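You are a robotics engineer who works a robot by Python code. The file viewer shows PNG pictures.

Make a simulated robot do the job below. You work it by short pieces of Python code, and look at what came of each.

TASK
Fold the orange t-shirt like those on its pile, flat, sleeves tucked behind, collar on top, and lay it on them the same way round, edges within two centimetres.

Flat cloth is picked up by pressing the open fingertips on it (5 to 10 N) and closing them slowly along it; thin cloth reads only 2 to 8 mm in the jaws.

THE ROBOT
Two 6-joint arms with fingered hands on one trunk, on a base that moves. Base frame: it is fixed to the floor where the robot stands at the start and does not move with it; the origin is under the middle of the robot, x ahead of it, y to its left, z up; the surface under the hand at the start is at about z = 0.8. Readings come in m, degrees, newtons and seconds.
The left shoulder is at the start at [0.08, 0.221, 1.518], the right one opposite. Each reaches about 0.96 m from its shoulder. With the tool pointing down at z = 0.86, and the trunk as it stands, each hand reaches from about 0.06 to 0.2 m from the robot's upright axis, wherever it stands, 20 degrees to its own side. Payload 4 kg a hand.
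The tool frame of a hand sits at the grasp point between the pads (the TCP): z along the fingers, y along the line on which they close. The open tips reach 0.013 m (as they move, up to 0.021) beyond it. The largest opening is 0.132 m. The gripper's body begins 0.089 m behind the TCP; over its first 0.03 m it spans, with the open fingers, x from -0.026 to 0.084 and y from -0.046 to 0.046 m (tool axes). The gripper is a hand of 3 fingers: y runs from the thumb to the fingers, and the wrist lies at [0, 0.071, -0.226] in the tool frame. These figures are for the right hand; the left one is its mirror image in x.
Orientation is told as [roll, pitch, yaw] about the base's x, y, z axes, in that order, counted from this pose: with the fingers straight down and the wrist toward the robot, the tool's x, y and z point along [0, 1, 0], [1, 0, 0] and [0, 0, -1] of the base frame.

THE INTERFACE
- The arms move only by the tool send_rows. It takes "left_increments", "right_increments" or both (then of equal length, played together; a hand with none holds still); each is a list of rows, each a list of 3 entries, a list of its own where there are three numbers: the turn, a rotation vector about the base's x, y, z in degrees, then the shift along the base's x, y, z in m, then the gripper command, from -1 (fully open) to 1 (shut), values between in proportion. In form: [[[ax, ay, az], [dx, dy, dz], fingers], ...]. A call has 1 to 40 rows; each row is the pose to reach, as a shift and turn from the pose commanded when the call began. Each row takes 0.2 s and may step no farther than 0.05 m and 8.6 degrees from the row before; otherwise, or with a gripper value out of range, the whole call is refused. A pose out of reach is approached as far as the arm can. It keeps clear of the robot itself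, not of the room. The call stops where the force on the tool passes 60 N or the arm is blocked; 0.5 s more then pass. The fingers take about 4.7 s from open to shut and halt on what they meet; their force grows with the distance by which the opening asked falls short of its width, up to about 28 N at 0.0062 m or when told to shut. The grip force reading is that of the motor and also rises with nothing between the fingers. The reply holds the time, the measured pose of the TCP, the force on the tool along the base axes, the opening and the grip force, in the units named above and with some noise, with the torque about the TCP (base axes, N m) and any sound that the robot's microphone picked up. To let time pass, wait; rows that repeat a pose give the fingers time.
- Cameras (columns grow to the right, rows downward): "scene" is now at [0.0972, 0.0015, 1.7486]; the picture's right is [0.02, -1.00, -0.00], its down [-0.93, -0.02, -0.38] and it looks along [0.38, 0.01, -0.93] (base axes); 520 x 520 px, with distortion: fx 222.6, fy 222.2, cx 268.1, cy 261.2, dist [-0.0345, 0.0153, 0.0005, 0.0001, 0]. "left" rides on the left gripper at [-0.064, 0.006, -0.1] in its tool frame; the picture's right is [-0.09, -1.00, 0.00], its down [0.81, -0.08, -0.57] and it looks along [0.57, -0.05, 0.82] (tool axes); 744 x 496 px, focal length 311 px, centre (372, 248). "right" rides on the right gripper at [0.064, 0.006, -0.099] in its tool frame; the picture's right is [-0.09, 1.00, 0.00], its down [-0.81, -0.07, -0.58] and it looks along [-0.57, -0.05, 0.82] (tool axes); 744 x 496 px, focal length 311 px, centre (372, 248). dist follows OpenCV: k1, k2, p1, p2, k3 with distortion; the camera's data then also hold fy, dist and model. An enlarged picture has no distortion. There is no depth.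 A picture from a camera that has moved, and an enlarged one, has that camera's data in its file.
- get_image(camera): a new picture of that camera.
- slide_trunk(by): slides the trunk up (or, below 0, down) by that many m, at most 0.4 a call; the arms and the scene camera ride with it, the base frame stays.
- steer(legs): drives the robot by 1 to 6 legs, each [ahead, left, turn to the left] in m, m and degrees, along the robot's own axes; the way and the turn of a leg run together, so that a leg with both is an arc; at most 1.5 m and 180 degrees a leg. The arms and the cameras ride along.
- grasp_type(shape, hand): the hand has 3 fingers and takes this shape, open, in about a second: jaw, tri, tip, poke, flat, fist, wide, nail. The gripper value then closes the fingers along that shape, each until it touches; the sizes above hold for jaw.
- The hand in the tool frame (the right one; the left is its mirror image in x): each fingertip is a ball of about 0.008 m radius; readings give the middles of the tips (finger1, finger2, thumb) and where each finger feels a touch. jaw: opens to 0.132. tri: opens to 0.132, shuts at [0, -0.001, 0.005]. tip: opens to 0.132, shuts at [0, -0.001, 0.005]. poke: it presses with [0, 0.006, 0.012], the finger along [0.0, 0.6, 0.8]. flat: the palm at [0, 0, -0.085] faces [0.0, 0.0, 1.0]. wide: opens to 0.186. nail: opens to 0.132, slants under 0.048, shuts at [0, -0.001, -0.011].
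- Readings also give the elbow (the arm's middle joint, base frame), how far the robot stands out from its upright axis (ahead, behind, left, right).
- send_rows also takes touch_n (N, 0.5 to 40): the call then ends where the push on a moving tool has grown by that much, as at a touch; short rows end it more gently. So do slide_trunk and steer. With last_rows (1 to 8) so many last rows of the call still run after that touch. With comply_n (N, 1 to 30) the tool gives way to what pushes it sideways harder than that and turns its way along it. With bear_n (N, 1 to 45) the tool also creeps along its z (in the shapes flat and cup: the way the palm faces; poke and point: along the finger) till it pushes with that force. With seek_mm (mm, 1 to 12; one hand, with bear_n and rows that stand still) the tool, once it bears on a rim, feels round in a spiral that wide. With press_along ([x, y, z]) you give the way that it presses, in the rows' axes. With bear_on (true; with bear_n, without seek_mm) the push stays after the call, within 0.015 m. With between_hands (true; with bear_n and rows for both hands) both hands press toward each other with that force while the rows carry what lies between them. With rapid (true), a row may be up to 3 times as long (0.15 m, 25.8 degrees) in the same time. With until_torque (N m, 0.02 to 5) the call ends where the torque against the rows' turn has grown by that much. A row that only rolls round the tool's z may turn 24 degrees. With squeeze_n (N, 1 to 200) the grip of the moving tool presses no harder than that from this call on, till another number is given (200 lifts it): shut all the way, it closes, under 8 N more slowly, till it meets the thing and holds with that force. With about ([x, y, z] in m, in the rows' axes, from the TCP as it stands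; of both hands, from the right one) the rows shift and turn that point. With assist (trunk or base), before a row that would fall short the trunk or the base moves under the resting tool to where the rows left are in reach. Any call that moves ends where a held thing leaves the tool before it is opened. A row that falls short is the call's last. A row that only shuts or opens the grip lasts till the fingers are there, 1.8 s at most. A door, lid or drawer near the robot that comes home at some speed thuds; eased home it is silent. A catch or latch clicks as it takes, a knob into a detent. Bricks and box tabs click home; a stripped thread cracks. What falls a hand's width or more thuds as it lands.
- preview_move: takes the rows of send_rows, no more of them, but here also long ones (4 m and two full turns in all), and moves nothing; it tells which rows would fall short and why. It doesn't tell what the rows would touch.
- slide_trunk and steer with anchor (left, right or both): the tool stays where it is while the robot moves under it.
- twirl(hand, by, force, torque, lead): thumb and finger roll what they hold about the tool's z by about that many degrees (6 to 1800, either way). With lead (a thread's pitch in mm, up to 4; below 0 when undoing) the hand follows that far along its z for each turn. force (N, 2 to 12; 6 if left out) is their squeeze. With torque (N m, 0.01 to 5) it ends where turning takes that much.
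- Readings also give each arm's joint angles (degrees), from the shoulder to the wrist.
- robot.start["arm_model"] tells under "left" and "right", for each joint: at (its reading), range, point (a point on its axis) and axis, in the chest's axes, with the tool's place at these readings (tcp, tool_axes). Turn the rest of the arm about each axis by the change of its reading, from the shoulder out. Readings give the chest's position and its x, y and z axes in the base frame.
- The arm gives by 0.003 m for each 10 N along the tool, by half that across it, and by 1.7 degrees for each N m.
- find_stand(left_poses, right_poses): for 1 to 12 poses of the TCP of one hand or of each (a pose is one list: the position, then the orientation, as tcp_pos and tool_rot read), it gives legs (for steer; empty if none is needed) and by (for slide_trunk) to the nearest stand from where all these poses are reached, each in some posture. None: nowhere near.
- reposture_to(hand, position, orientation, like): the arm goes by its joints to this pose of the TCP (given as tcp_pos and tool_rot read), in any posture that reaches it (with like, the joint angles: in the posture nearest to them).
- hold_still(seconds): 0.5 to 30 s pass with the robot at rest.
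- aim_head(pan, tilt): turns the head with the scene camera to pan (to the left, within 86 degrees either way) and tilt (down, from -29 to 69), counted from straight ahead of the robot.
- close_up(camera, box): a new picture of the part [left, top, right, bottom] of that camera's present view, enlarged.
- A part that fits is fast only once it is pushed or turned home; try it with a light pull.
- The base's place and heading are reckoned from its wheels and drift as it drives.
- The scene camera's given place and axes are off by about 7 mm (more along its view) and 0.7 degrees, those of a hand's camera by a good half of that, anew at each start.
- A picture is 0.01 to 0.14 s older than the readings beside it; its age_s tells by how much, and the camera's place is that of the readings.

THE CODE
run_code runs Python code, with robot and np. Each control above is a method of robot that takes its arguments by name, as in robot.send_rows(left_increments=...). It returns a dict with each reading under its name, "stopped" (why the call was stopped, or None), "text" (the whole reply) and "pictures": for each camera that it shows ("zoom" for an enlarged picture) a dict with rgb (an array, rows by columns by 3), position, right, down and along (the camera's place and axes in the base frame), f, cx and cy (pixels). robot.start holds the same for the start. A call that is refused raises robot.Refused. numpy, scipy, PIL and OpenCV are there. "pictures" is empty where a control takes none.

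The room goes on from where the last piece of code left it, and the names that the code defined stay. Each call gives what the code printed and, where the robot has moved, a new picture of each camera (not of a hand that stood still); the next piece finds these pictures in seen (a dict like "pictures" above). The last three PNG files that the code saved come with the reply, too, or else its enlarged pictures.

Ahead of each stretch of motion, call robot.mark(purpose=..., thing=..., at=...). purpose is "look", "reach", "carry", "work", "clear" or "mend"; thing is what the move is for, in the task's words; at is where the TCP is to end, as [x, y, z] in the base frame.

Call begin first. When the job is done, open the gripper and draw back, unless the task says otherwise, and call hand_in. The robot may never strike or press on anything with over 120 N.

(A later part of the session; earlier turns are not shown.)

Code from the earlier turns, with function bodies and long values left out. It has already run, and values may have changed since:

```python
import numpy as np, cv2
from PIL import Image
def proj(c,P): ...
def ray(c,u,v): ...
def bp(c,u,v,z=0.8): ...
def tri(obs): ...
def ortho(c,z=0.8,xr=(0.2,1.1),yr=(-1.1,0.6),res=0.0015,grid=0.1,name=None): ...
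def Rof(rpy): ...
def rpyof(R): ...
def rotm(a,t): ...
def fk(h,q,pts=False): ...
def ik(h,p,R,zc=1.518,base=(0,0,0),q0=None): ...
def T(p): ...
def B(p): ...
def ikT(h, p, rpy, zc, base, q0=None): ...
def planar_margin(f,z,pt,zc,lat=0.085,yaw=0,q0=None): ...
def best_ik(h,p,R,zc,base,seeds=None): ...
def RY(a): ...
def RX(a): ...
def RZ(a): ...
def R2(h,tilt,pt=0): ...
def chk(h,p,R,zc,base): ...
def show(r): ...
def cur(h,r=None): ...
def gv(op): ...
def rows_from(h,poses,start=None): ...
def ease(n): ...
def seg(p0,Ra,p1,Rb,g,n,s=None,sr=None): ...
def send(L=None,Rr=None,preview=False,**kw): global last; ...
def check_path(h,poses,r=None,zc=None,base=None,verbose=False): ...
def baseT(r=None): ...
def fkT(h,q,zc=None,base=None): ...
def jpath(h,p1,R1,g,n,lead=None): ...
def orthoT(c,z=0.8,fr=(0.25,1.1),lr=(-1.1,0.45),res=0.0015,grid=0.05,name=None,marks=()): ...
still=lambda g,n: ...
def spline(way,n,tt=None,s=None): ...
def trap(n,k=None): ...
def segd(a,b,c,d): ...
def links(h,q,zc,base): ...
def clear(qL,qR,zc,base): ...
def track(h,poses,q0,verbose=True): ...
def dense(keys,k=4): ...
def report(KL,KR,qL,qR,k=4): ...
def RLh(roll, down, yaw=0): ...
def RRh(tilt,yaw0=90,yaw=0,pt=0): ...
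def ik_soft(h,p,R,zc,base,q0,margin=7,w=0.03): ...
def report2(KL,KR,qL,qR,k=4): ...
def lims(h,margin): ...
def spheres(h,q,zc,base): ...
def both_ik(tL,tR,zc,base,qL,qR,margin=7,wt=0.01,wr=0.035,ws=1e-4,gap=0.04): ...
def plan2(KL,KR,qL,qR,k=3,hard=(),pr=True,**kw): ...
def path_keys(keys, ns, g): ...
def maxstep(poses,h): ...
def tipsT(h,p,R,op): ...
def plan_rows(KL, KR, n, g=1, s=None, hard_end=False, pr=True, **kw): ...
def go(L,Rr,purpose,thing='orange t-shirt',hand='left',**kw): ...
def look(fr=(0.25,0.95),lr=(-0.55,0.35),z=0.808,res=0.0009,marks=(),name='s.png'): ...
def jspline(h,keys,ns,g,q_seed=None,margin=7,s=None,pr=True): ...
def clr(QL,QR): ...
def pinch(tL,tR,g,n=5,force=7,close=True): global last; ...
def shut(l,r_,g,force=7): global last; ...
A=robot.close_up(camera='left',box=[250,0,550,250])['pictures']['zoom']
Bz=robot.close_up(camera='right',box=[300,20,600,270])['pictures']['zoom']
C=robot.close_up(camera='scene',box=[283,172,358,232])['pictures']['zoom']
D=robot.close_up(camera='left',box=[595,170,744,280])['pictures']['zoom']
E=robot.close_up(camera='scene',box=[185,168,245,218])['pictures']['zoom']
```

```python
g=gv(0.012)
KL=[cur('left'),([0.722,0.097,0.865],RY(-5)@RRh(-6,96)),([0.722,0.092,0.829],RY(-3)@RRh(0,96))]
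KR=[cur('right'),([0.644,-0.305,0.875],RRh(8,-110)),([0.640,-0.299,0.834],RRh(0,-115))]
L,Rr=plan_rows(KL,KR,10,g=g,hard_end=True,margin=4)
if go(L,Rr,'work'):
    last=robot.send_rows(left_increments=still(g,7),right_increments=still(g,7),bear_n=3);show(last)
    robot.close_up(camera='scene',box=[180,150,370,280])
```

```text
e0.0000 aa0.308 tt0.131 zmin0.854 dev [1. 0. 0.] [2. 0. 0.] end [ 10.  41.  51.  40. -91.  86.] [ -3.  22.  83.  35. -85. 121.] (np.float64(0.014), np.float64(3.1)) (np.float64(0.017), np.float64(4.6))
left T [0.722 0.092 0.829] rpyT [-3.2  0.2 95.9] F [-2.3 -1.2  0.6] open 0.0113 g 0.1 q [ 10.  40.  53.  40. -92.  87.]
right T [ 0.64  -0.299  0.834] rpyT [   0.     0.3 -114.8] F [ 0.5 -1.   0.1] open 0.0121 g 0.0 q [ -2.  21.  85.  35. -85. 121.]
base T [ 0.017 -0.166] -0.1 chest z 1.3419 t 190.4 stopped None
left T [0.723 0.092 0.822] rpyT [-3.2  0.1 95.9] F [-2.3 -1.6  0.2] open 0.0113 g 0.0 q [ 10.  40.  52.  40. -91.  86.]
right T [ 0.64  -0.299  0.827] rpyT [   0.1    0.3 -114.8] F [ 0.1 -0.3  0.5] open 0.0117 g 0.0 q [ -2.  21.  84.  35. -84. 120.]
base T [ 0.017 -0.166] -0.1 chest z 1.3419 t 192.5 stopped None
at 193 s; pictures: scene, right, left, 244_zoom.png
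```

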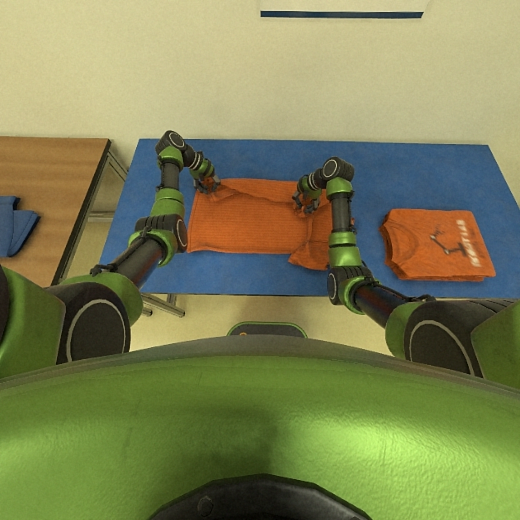

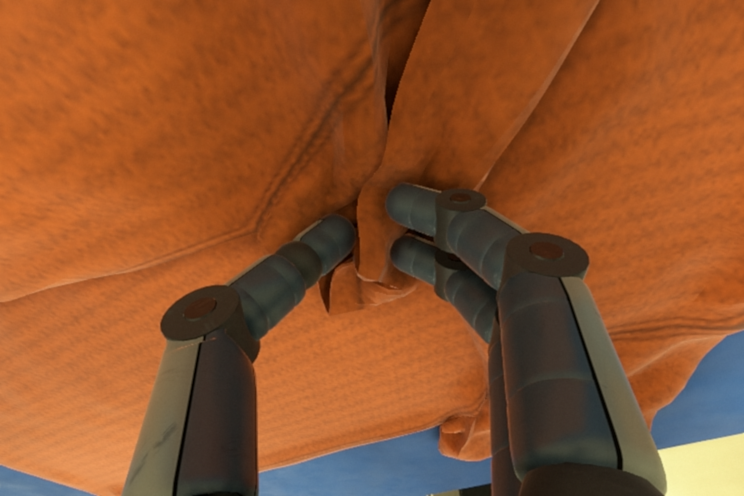

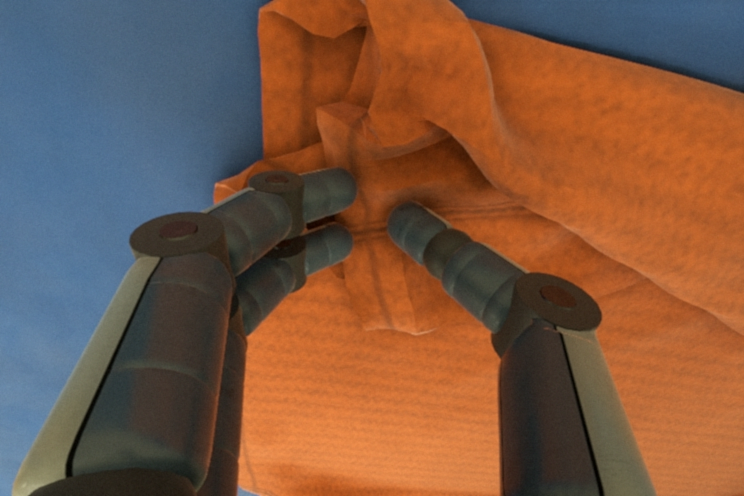

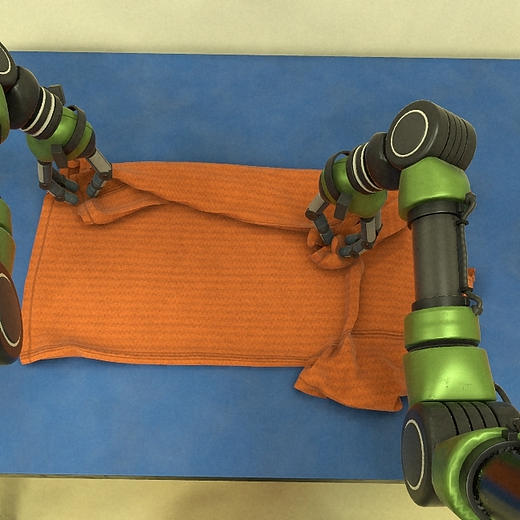

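```python
robot.mark(purpose='work',thing='orange t-shirt',at=B([0.675,0.118,0.818]).tolist())
last=robot.send_rows(right_increments=still([1,1],0));show(last)
last=robot.send_rows(left_increments=[[[0,0,0],[0,0,-0.003],g]]*5,bear_n=4);show(last)
d=B([-0.045,0.026,0])
last=robot.send_rows(left_increments=[[[0,0,0],(d*a).tolist(),g] for a in ease(8)],bear_n=4);show(last)
robot.close_up(camera='right',box=[260,150,500,330])
robot.close_up(camera='scene',box=[180,150,370,280])
```

```text
left T [0.723 0.092 0.822] rpyT [-3.2  0.1 95.9] F [-2.2 -1.8  0.6] open 0.0113 g 0.0 q [ 10.  40.  52.  40. -91.  86.]
right T [ 0.64  -0.299  0.827] rpyT [   0.1    0.3 -114.8] F [ 0.4 -0.6  0.9] open 0.0 g 28.0 q [ -2.  21.  84.  35. -84. 120.]
base T [ 0.017 -0.166] -0.1 chest z 1.3419 t 194.3 stopped None
left T [0.723 0.092 0.819] rpyT [-3.2  0.1 95.9] F [-3.4 -1.6  3.6] open 0.0121 g 0.0 q [ 10.  40.  50.  40. -90.  85.]
right T [ 0.64  -0.299  0.827] rpyT [   0.1    0.3 -114.8] F [ 0.5 -0.8  0.8] open 0.0 g 27.8 q [ -2.  21.  84.  35. -84. 120.]
base T [ 0.017 -0.166] -0.1 chest z 1.3419 t 195.6 stopped None
left T [0.678 0.118 0.817] rpyT [-3.2  0.2 95.9] F [-0.9 -2.6  3. ] open 0.0062 g 2.1 q [ 13.  32.  65.  41. -97.  86.]
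right T [ 0.64  -0.299  0.827] rpyT [   0.1    0.3 -114.8] F [ 0.3 -0.3  0.5] open 0.0 g 28.1 q [ -2.  21.  84.  35. -84. 120.]
base T [ 0.017 -0.166] -0.1 chest z 1.342 t 197.9 stopped None
at 198 s; pictures: scene, right, left, 249_zoom.png, 250_zoom.png
```

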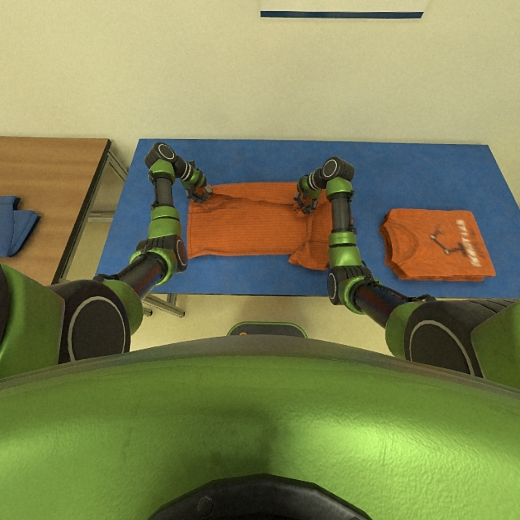

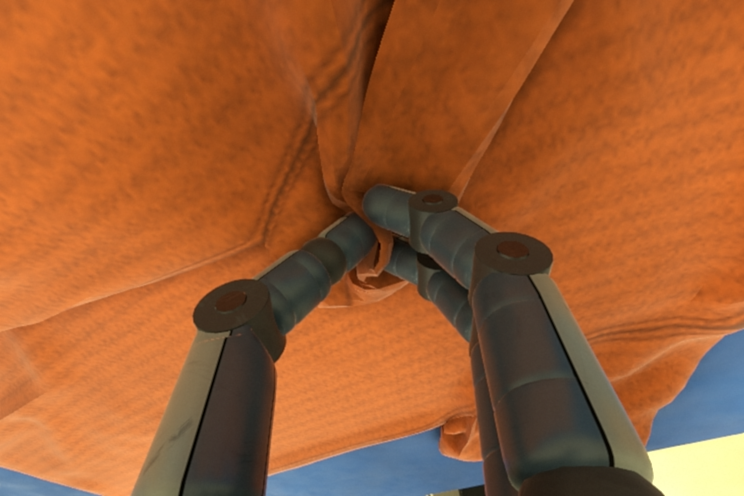

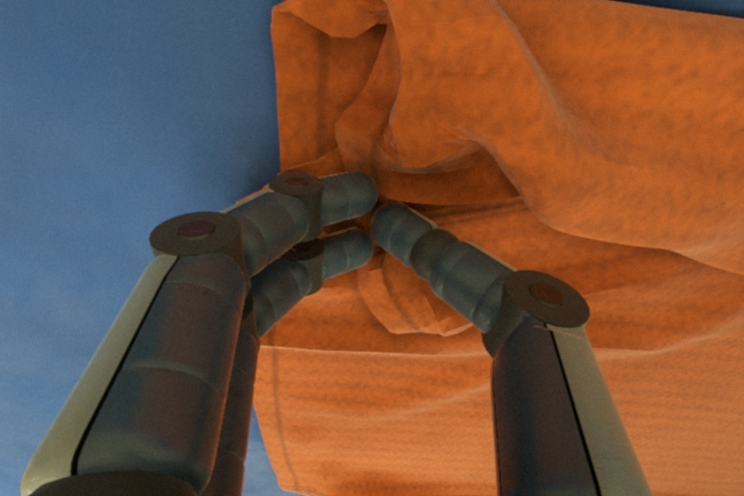

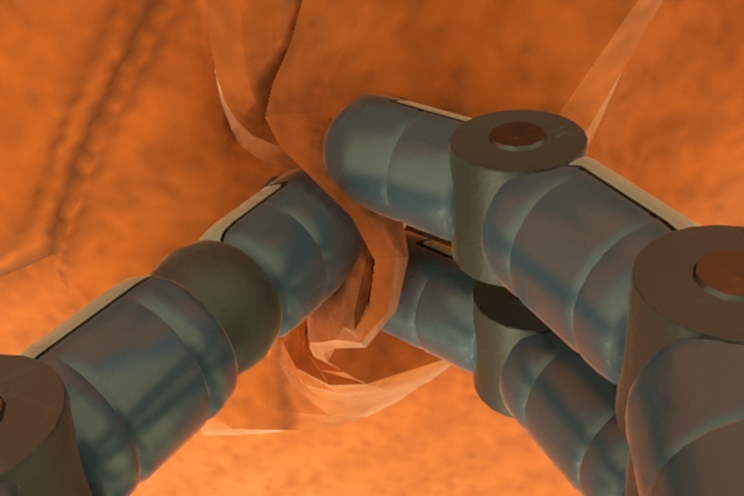

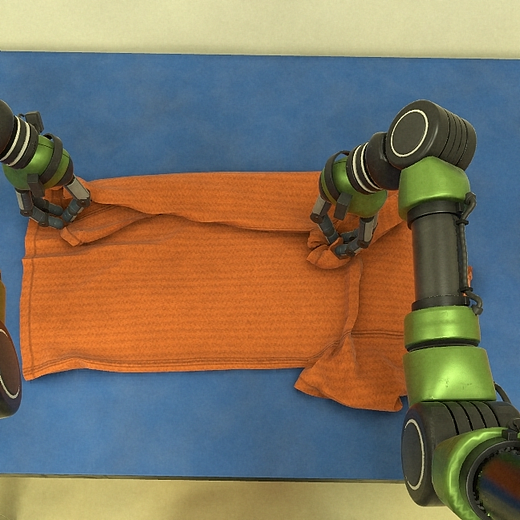

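```python
robot.mark(purpose='mend',thing='orange t-shirt',at=B([0.728,0.092,0.818]).tolist())
d=B([0.05,-0.026,0])
last=robot.send_rows(left_increments=[[[0,0,0],(d*a).tolist(),g] for a in ease(8)],bear_n=4);show(last)
pL,RL=cur('left');g2=gv(0.036)
L=path_keys([(pL,RL),(pL+[0,0,0.016],RL),(pL+[0.002,-0.012,0.018],RY(-2)@RRh(0,102)),(pL+[0.002,-0.014,0.005],RY(-2)@RRh(0,104))],[2,4,2],[g,g,g2,g2,g2,g2,g2,g2])
if go(L,None,'mend'):
    last=robot.send_rows(left_increments=still(g2,6),bear_n=7);show(last)
    robot.close_up(camera='left',box=[240,100,540,340])
    robot.close_up(camera='scene',box=[180,150,370,280])
```

```text
left T [0.727 0.093 0.818] rpyT [-3.1  0.1 95.9] F [-3.1 -1.7  2.6] open 0.0051 g 0.3 q [ 10.  41.  49.  40. -90.  85.]
right T [ 0.64  -0.299  0.827] rpyT [   0.1    0.3 -114.8] F [ 0.3 -0.4  0.6] open 0.0 g 27.9 q [ -2.  21.  84.  35. -84. 120.]
base T [ 0.017 -0.166] -0.1 chest z 1.3419 t 200.3 stopped None
left T [0.729 0.078 0.823] rpyT [ -1.8   0.5 103.9] F [-1.8 -1.6  0.2] open 0.0355 g 0.0 q [  8.  40.  52.  40. -86.  94.]
right T [ 0.64  -0.299  0.827] rpyT [   0.1    0.3 -114.8] F [ 0.  -0.3  0.6] open 0.0 g 28.2 q [ -2.  21.  84.  35. -84. 120.]
base T [ 0.017 -0.166] -0.1 chest z 1.3419 t 202.7 stopped None
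left T [0.73  0.078 0.818] rpyT [ -1.9   0.3 104. ] F [-3.2 -1.8  6.1] open 0.0359 g 0.0 q [  8.  40.  50.  40. -85.  93.]
right T [ 0.64  -0.299  0.827] rpyT [   0.1    0.3 -114.8] F [ 0.3 -0.4  1. ] open 0.0 g 28.3 q [ -2.  21.  84.  35. -84. 120.]
base T [ 0.017 -0.166] -0.1 chest z 1.342 t 204.3 stopped None
at 204 s; pictures: scene, left, 256_zoom.png, 257_zoom.png
```

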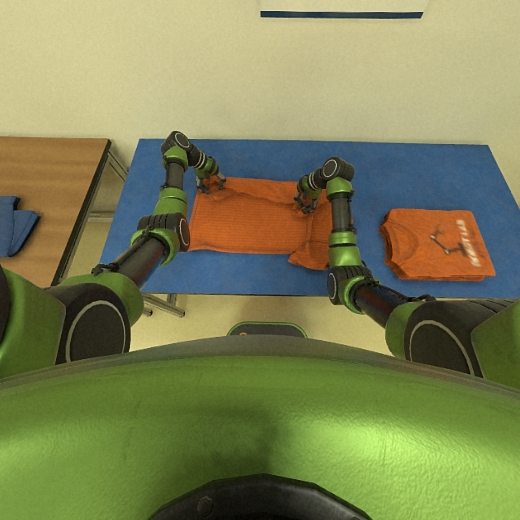

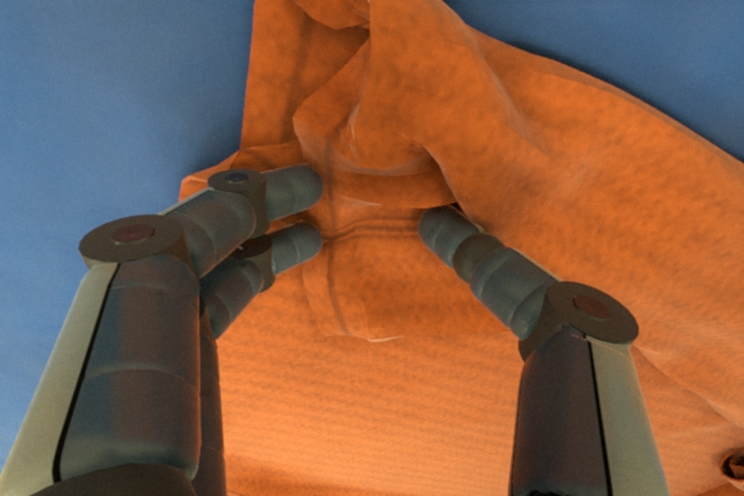

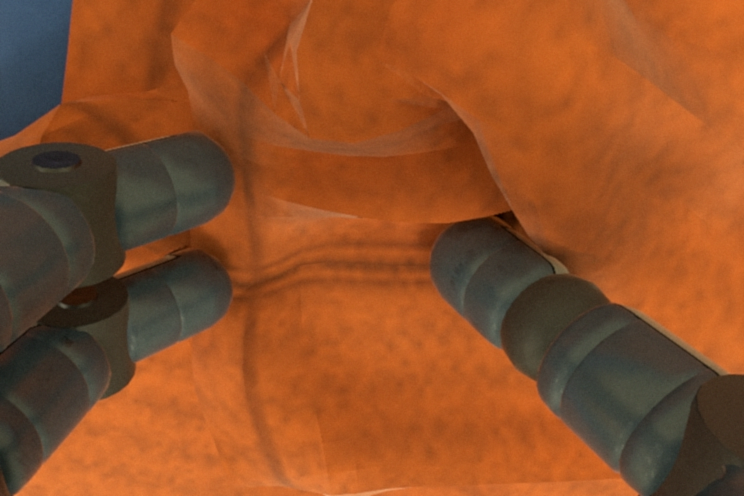

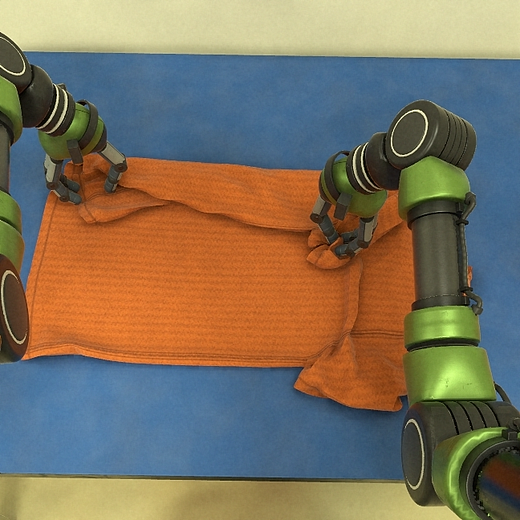

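```python
shut(True,False,g2)
KL=[cur('left'),([0.738,0.082,0.855],RY(-6)@RRh(-4,102)),([0.81,0.103,0.915],RY(-24)@RRh(-14,96))]
KR=[cur('right'),([0.66,-0.315,0.885],RY(-3)@RRh(6,-110)),([0.795,-0.372,0.995],RY(-24)@RRh(22,-95))]
L,Rr=plan_rows(KL,KR,13,margin=4)
if go(L,Rr,'work'): 
    robot.close_up(camera='scene',box=[175,110,385,290])
```

```text
left T [0.73  0.078 0.815] rpyT [ -1.8   0.5 103.9] F [-3.8 -1.3  6.9] open 0.0101 g 27.9 q [  8.  40.  50.  40. -85.  93.]
right T [ 0.64  -0.299  0.828] rpyT [   0.1    0.3 -114.8] F [-0.1 -0.9  0.4] open 0.0 g 28.1 q [ -2.  21.  84.  35. -84. 120.]
base T [ 0.017 -0.166] -0.1 chest z 1.3419 t 208.0 stopped None
[[-0.0123, 0.0058, 0.0035], [0.011, 0.007, 0.0021], [-0.0002, -0.005, 0.0002]] [[0.0119, 0.0053, 0.0069], [-0.0124, 0.0073, 0.006], [-0.0002, -0.0055, 0.0058]]
e0.0000 aa0.300 tt0.131 zmin0.844 dev [2. 0. 0.] [3. 0. 0.] end [ 15.  48.  46.  58. -86.  70.] [ 12.  45.  61.  64. -93.  82.] (np.float64(0.014), np.float64(2.8)) (np.float64(0.025), np.float64(4.1))
left T [0.81  0.103 0.912] rpyT [-23.3  13.9  90.9] F [-4.1 -2.6 -1.2] open 0.0094 g 28.0 q [ 15.  46.  49.  58. -86.  71.]
right T [ 0.796 -0.373  0.995] rpyT [ 23.7  20.6 -86.5] F [ 0.6 -0.7 -1.7] open 0.0 g 27.7 q [ 12.  44.  63.  64. -94.  83.]
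base T [ 0.017 -0.166] -0.1 chest z 1.3419 t 211.2 stopped None
at 211 s; pictures: scene, right, left, 262_zoom.png
```

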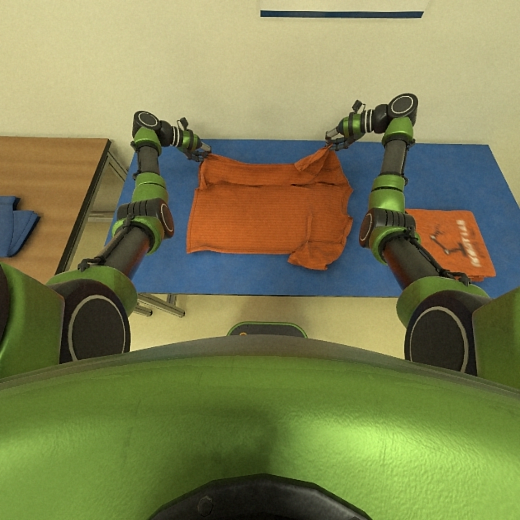

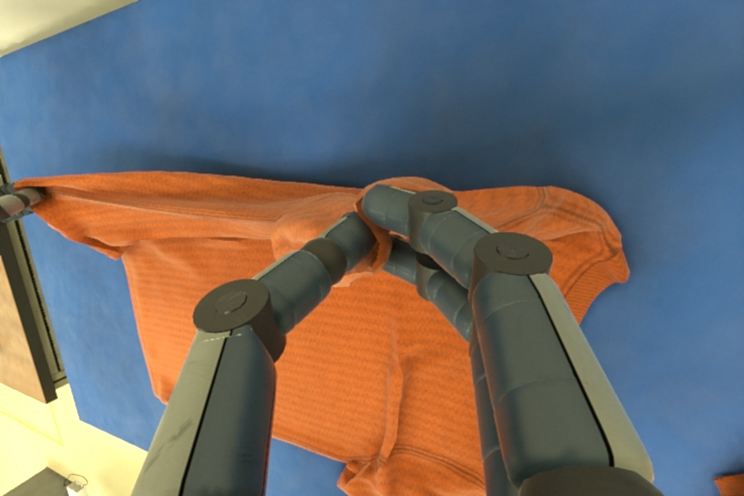

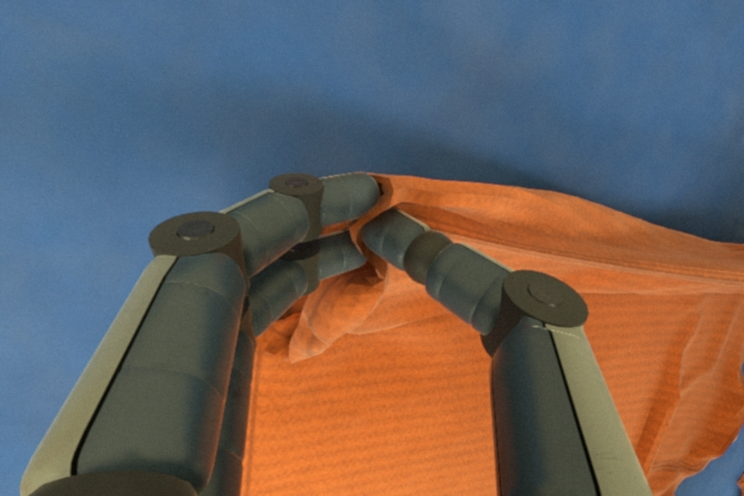

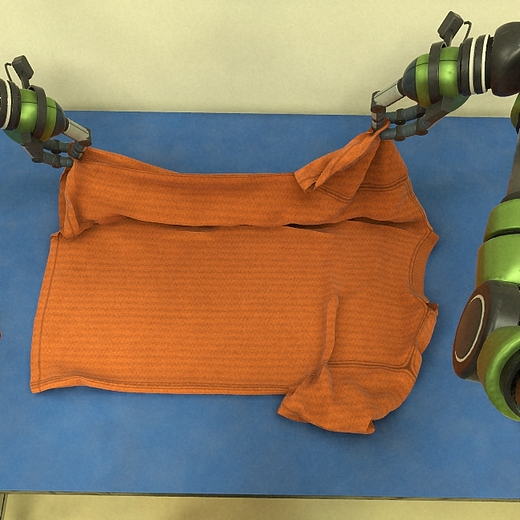

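```python
KL=[cur('left'),([0.808,0.108,0.935],RY(-24)@RRh(-16,96)),([0.76,0.11,0.885],RY(-14)@RRh(-10,95)),([0.712,0.11,0.83],RY(-3)@RRh(-4,94))]
KR=[cur('right'),([0.785,-0.378,1.01],RY(-23)@RRh(22,-98)),([0.69,-0.378,0.925],RY(-8)@RRh(14,-112)),([0.60,-0.378,0.833],RRh(3,-135))]
L,Rr=plan_rows(KL,KR,17,margin=4)
if go(L,Rr,'work'): ZS=look(fr=(0.28,0.95),lr=(-0.65,0.25))
```

```text
e0.0000 aa0.419 tt0.107 zmin0.855 dev [1. 0. 0.] [1. 0. 0.] end [ 13.  41.  50.  44. -95.  82.] [  7.  13.  95.  34. -82. 132.] (np.float64(0.014), np.float64(2.1)) (np.float64(0.025), np.float64(4.5))
left T [0.712 0.11  0.83 ] rpyT [-2.5  4.4 93.6] F [-2.7 -1.8  0.3] open 0.0094 g 27.9 q [ 13.  40.  52.  44. -96.  82.]
right T [ 0.6   -0.378  0.833] rpyT [  -2.4    2.3 -135.1] F [ 0.4 -0.5 -0.4] open 0.0 g 27.9 q [  7.  12.  96.  34. -82. 132.]
base T [ 0.017 -0.166] -0.1 chest z 1.3419 t 219.4 stopped None
at 220 s; pictures: scene, right, left, s.png
```

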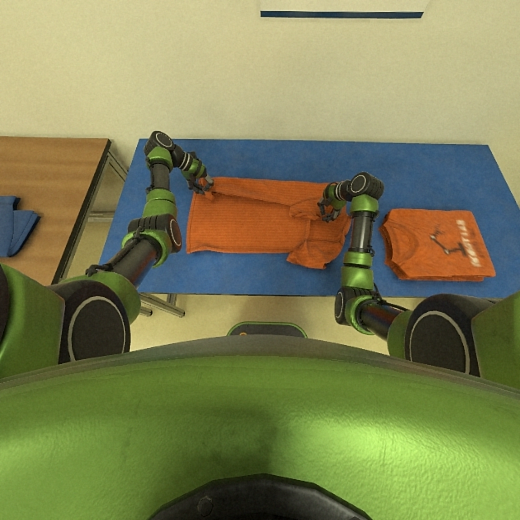

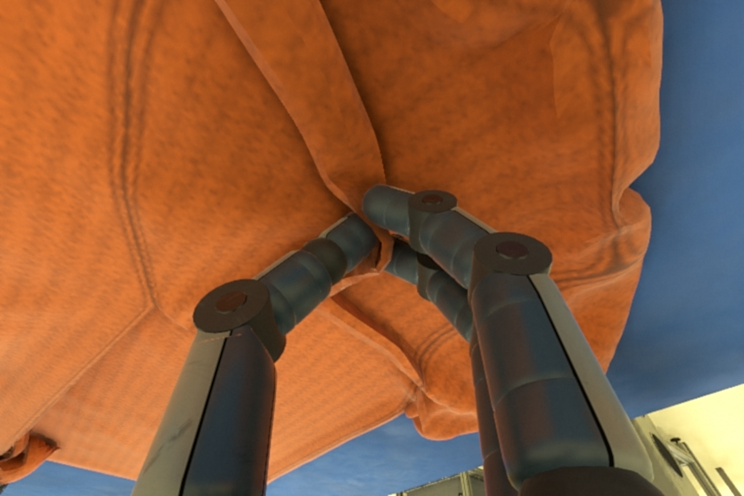

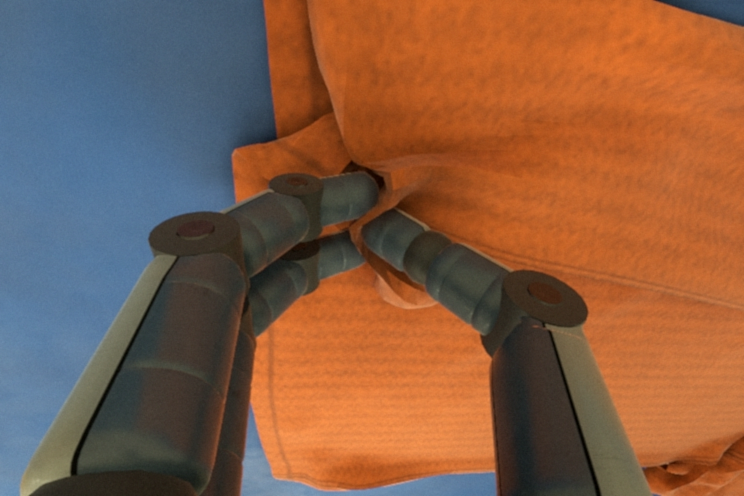

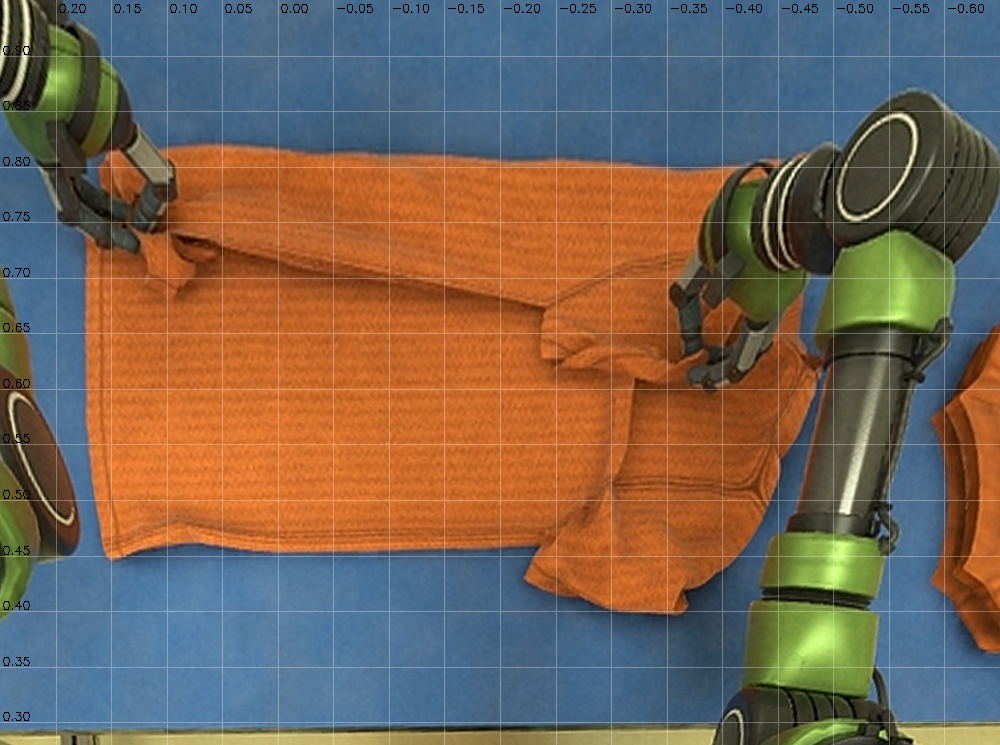

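```python
g=gv(0.04);gs=gv(0.026)
pL,RL=cur('left');pR,RR=cur('right')
L0=[(pL,RL,gs) for i in range(4)];R0_=[(pR,RR,gs) for i in range(4)]
KL=[cur('left'),([0.707,0.11,0.87],RY(-3)@RRh(-8,94)),([0.69,0.10,0.90],RY(-4)@RRh(-14,94))]
KR=[cur('right'),([0.60,-0.38,0.875],RRh(6,-128)),([0.63,-0.40,0.905],RY(-3)@RRh(18,-100))]
L,Rr=plan_rows(KL,KR,8,g=g,margin=4)
if go(L0+L,R0_+Rr,'clear'):
    robot.mark(purpose='reach',thing='orange t-shirt',at=B([0.47,0.14,0.90]).tolist())
    last=robot.steer(legs=[[-0.21,0.04,0]]);show(last)
    ZS=look(fr=(0.28,0.95),lr=(-0.65,0.25))
```

```text
e0.0000 aa0.420 tt0.111 zmin0.866 dev [0. 0. 0.] [2. 0. 0.] end [  16.   37.   65.   56. -105.   90.] [  16.   26.   84.   60. -106.  104.] (np.float64(0.024), np.float64(2.2)) (np.float64(0.025), np.float64(6.3))
left T [0.69 0.1  0.9 ] rpyT [-3.3 14.1 93.1] F [-2.6 -1.6 -0.2] open 0.0394 g 0.1 q [  16.   36.   67.   56. -106.   91.]
right T [ 0.63  -0.4    0.905] rpyT [  0.1  17.2 -99.5] F [ 0.  -0.5 -1. ] open 0.0398 g 0.0 q [  16.   25.   85.   60. -106.  104.]
base T [ 0.017 -0.166] -0.1 chest z 1.3419 t 227.5 stopped None
left T [0.477 0.138 0.9  ] rpyT [-3.4 14.1 92.9] F [-2.4 -2.6 -0.2] open 0.0394 g 0.0 q [  16.   36.   67.   56. -106.   91.]
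right T [ 0.416 -0.361  0.905] rpyT [  0.1  17.2 -99.7] F [-0.6  0.  -1. ] open 0.0398 g 0.1 q [  16.   25.   85.   60. -106.  104.]
base T [-0.195 -0.13 ] 0.0 chest z 1.3419 t 230.1 stopped None
at 230 s; pictures: scene, right, left, s.png
```

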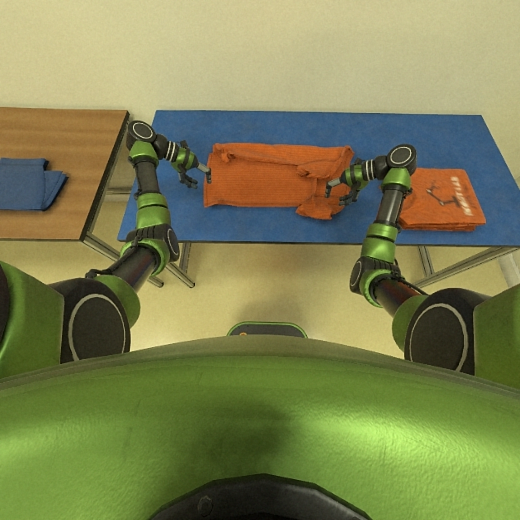

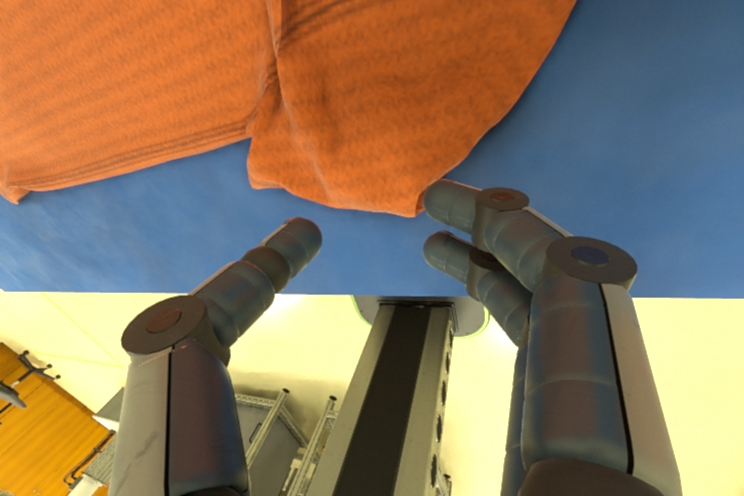

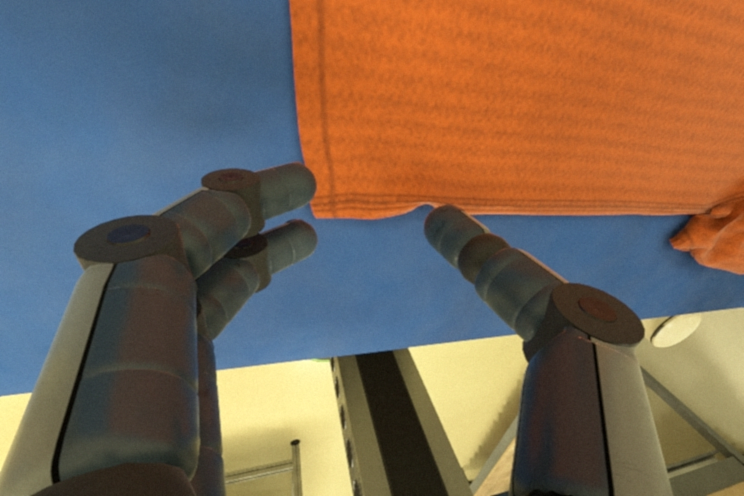

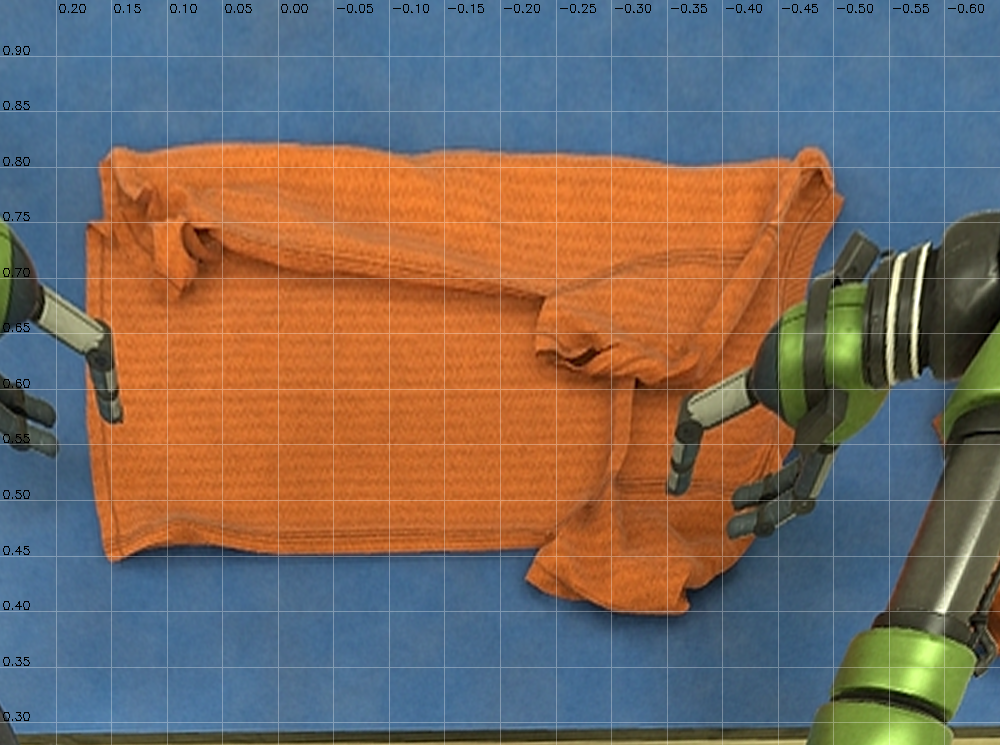

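```python
S12=dict(seen)
A=robot.close_up(camera='scene',box=[290,178,350,228])['pictures']['zoom'];Image.fromarray(A['rgb']).save('z1.png')
C=robot.close_up(camera='right',box=[220,30,540,240])['pictures']['zoom'];Image.fromarray(C['rgb']).save('z2.png')
mk=tipsT('left',[0.463,0.113,0.815],Rof([0,0,92]),0.04)+tipsT('right',[0.42,-0.36,0.815],RRh(0,-60),0.036)
a=orthoT(S12['left'],0.806,(0.35,0.57),(-0.02,0.2),0.0005,marks=mk)
b=orthoT(S12['right'],0.808,(0.35,0.57),(-0.48,-0.2),0.0005,marks=mk)
Image.fromarray(np.hstack([a,b])).save('s.png')
```

```text
at 230 s; pictures: z1.png, z2.png, s.png
```

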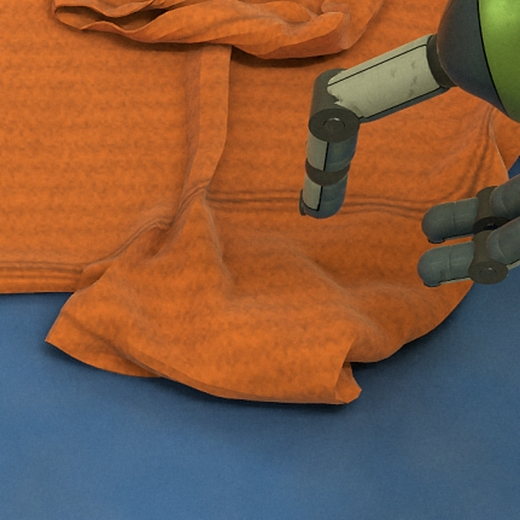

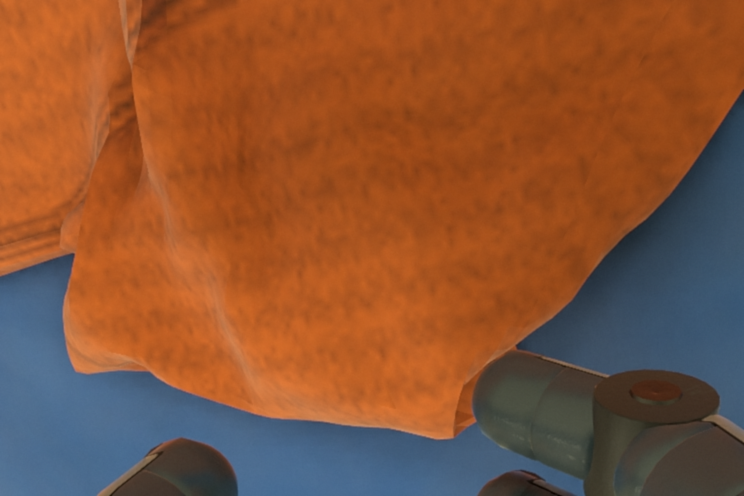

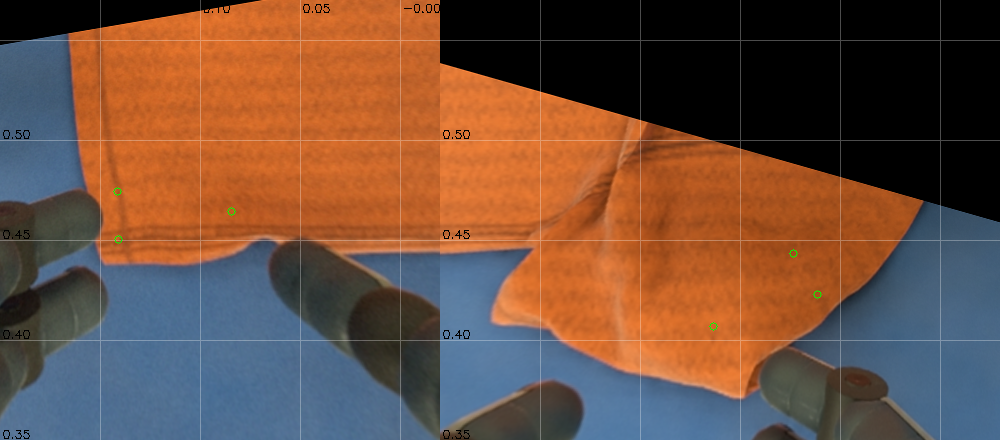

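```python
KL=[cur('left'),([0.458,0.116,0.852],RRh(-4,92)),([0.457,0.113,0.823],RRh(0,92))]
KR=[cur('right'),([0.407,-0.361,0.855],RRh(4,-80)),([0.405,-0.361,0.824],RRh(0,-75))]
L,Rr=plan_rows(KL,KR,10,g=g,hard_end=True,margin=4)
if go(L,Rr,'reach'):
    last=robot.send_rows(left_increments=still(g,6),right_increments=still(g,6),bear_n=7);show(last)
```

```text
e0.0073 aa0.380 tt0.164 zmin0.843 dev [1. 0. 0.] [5. 2. 2.] end [   9.   33.   64.   40. -100.   89.] [   7.   26.   74.   38. -111.   79.] (np.float64(0.014), np.float64(2.0)) (np.float64(0.015), np.float64(5.8))
left T [0.458 0.113 0.823] rpyT [ 0.2 -0.1 92.2] F [-1.9 -0.8  0.2] open 0.0394 g 0.0 q [   9.   32.   65.   40. -100.   90.]
right T [ 0.405 -0.361  0.824] rpyT [ -0.1   0.  -75.1] F [ 0.1  0.1 -0.2] open 0.0398 g 0.1 q [   9.   26.   75.   40. -114.   79.]
base T [-0.195 -0.13 ] 0.0 chest z 1.3419 t 233.2 stopped None
left T [0.458 0.113 0.816] rpyT [-0.1 -0.2 92.2] F [-2.9 -1.5  7.1] open 0.0402 g 0.1 q [  9.  32.  64.  40. -99.  89.]
right T [ 0.405 -0.361  0.815] rpyT [  0.1   0.  -75.1] F [-1.  -0.   8.3] open 0.0406 g 0.0 q [   9.   26.   73.   40. -112.   78.]
base T [-0.195 -0.13 ] 0.0 chest z 1.3422 t 234.6 stopped None
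at 235 s; pictures: scene, right, left
```

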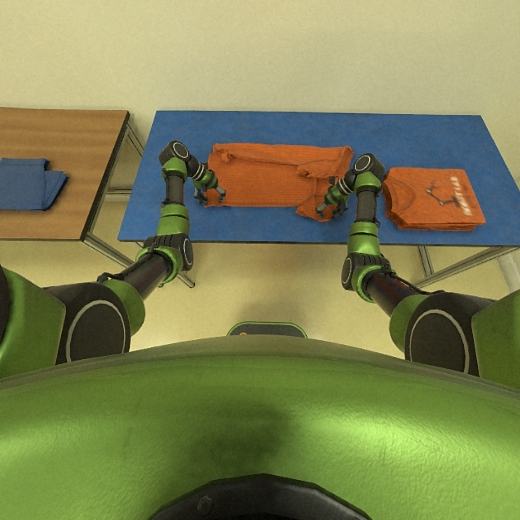

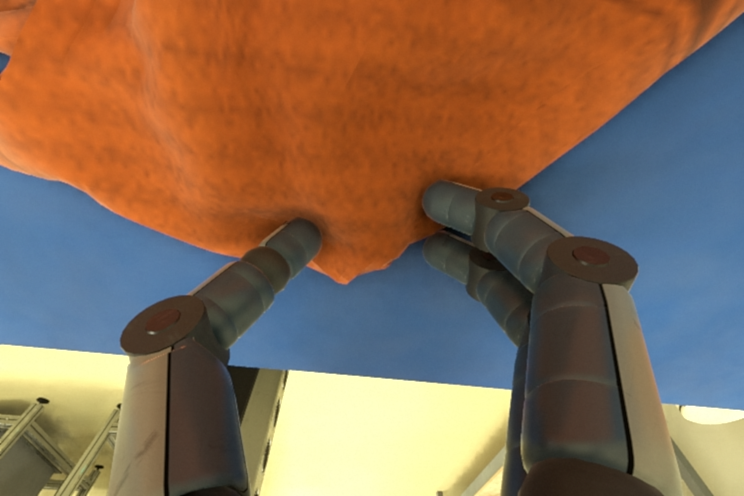

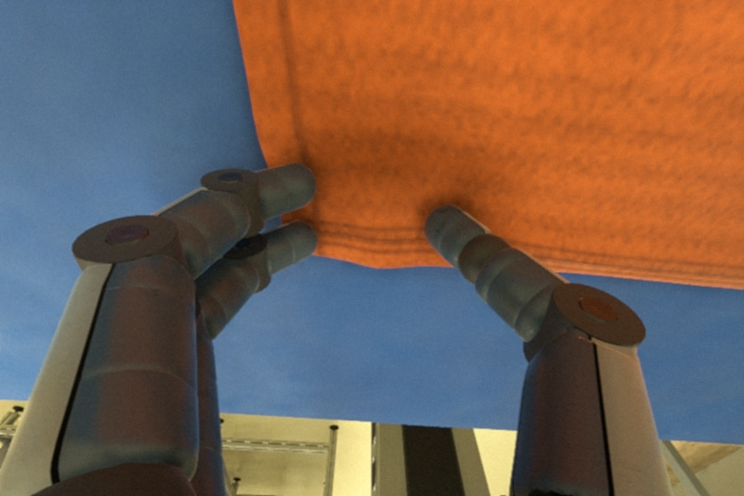

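```python
import inspect
show(last)
look()
```

```text
left T [0.458 0.113 0.816] rpyT [-0.1 -0.2 92.2] F [-2.9 -1.5  7.1] open 0.0402 g 0.1 q [  9.  32.  64.  40. -99.  89.]
right T [ 0.405 -0.361  0.815] rpyT [  0.1   0.  -75.1] F [-1.  -0.   8.3] open 0.0406 g 0.0 q [   9.   26.   73.   40. -112.   78.]
base T [-0.195 -0.13 ] 0.0 chest z 1.3422 t 234.6 stopped None
at 235 s; pictures: s.png
```

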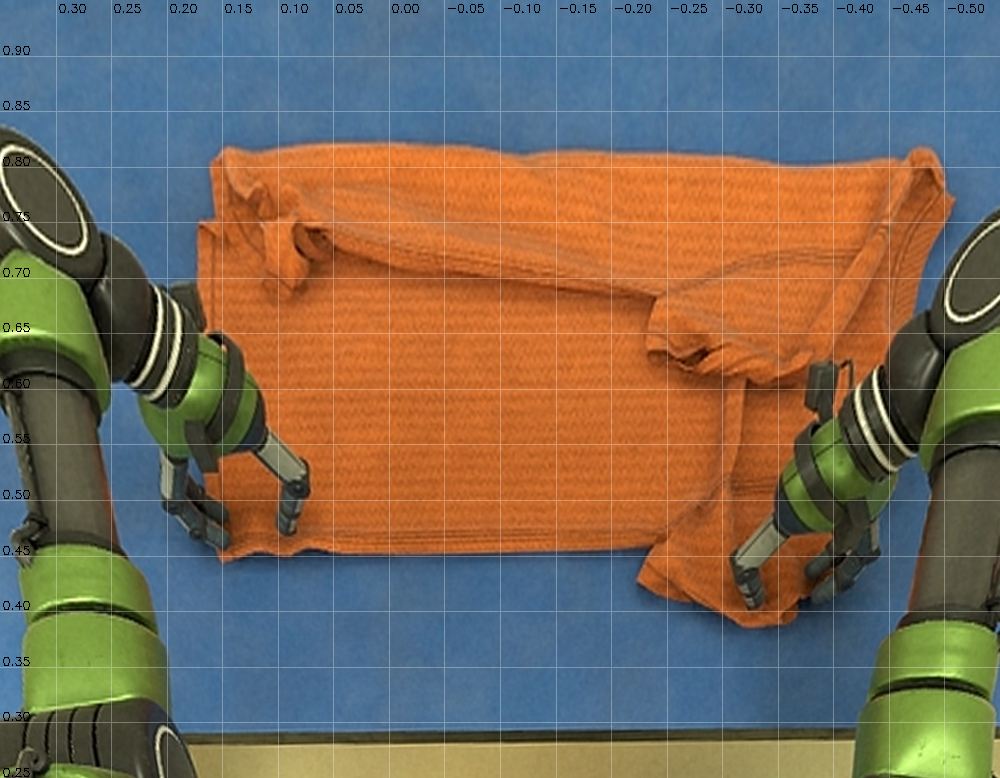

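```python
g=gv(0.04)
shut(True,True,g)
```

```text
left T [0.458 0.114 0.813] rpyT [-0.1 -0.2 92.2] F [-3.5 -2.   7.2] open 0.0109 g 27.7 q [  9.  32.  63.  40. -98.  88.]
right T [ 0.405 -0.361  0.812] rpyT [  0.1  -0.1 -75.1] F [ 0.3 -0.3  6. ] open 0.0109 g 28.3 q [   9.   26.   73.   39. -112.   77.]
base T [-0.195 -0.13 ] 0.0 chest z 1.3419 t 238.5 stopped None
[[-0.013, 0.0084, 0.0038], [0.0125, 0.0069, 0.002], [0.001, -0.0066, -0.0001]] [[0.0128, 0.0089, 0.0034], [-0.0124, 0.0083, 0.0031], [0.0004, -0.0071, 0.0004]]
at 239 s; pictures: scene, right, left
```

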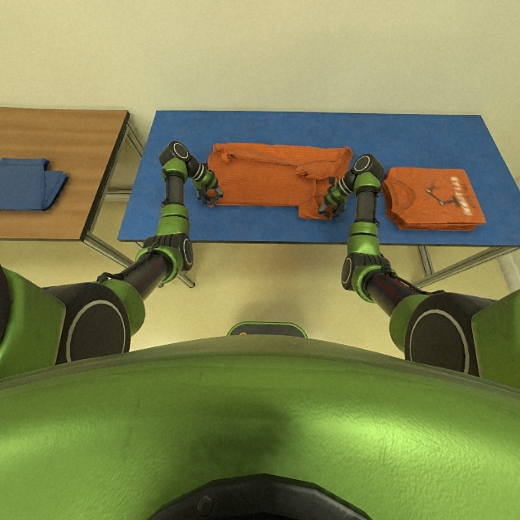

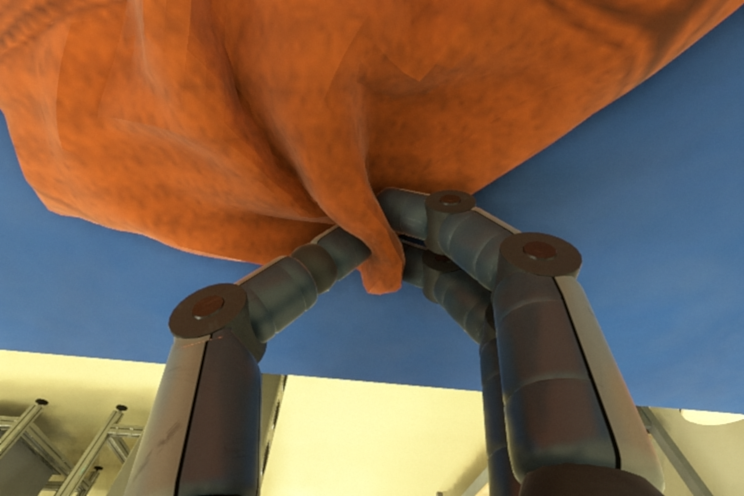

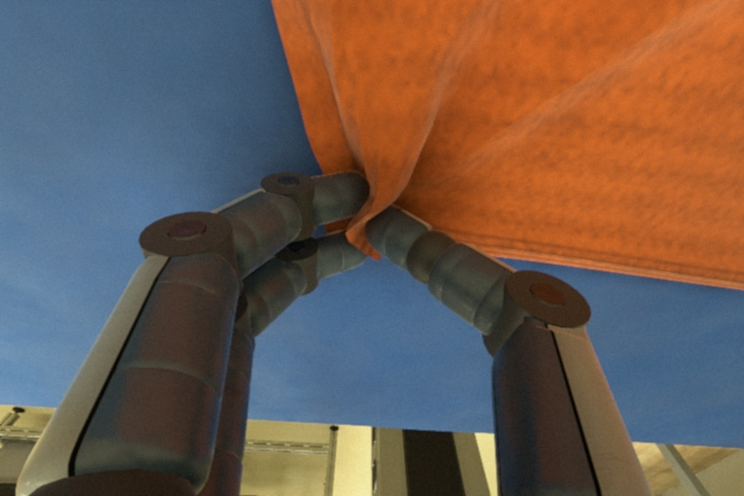

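```python
pl,Rl=cur('left');pr,Rr0=cur('right')
KL=[(pl,Rl),(np.array([0.44,0.114,0.835]),Rl),(np.array([0.36,0.114,0.845]),RY(-8)@RRh(-8,92)),(np.array([0.285,0.113,0.848]),RY(-15)@RRh(-12,92))]
KR=[(pr,Rr0),(np.array([0.387,-0.363,0.842]),RY(-6)@RRh(5,-76)),(np.array([0.305,-0.368,0.868]),RY(-16)@RRh(10,-80)),(np.array([0.228,-0.372,0.885]),RY(-24)@RRh(12,-82))]
L,Rr=plan_rows(KL,KR,12,g=1,margin=4)
print(send(L,Rr,preview=True))
```

```text
e0.0014 aa0.345 tt0.008 zmin0.841 dev [0. 0. 0.] [8. 1. 1.] end [  22.    0.  110.   57. -108.   83.] [  23.  -12.  129.   52. -111.   71.] (np.float64(0.022), np.float64(2.8)) (np.float64(0.023), np.float64(4.1))
every row is in reach
left fingertips at the last pose, as now bent (base frame): [[0.27, 0.173, 0.843], [0.247, 0.167, 0.838], [0.26, 0.156, 0.846]]
right fingertips at the last pose, as now bent (base frame): [[0.306, -0.328, 0.884], [0.285, -0.334, 0.874], [0.289, -0.317, 0.882]]
at 239 s; pictures: scene
```

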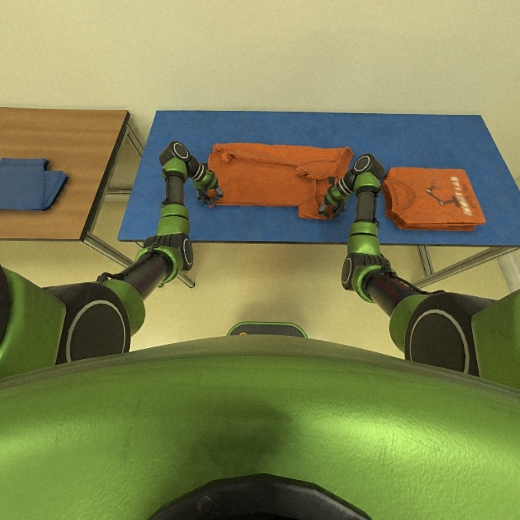

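```python
ok=go(L,Rr,'work')
look(fr=(0.15,0.85),lr=(-0.70,0.30))
```

```text
left T [0.284 0.112 0.845] rpyT [-14.5  12.2  88.5] F [-2.7 -2.3 -0.1] open 0.009 g 27.9 q [  21.   -0.  110.   57. -108.   83.]
right T [ 0.227 -0.371  0.882] rpyT [ 25.5   1.5 -81. ] F [ 1.1 -0.1 -1.1] open 0.0109 g 27.6 q [  24.  -12.  128.   52. -112.   70.]
base T [-0.195 -0.13 ] 0.0 chest z 1.3419 t 241.5 stopped None
at 242 s; pictures: scene, right, left, s.png
```

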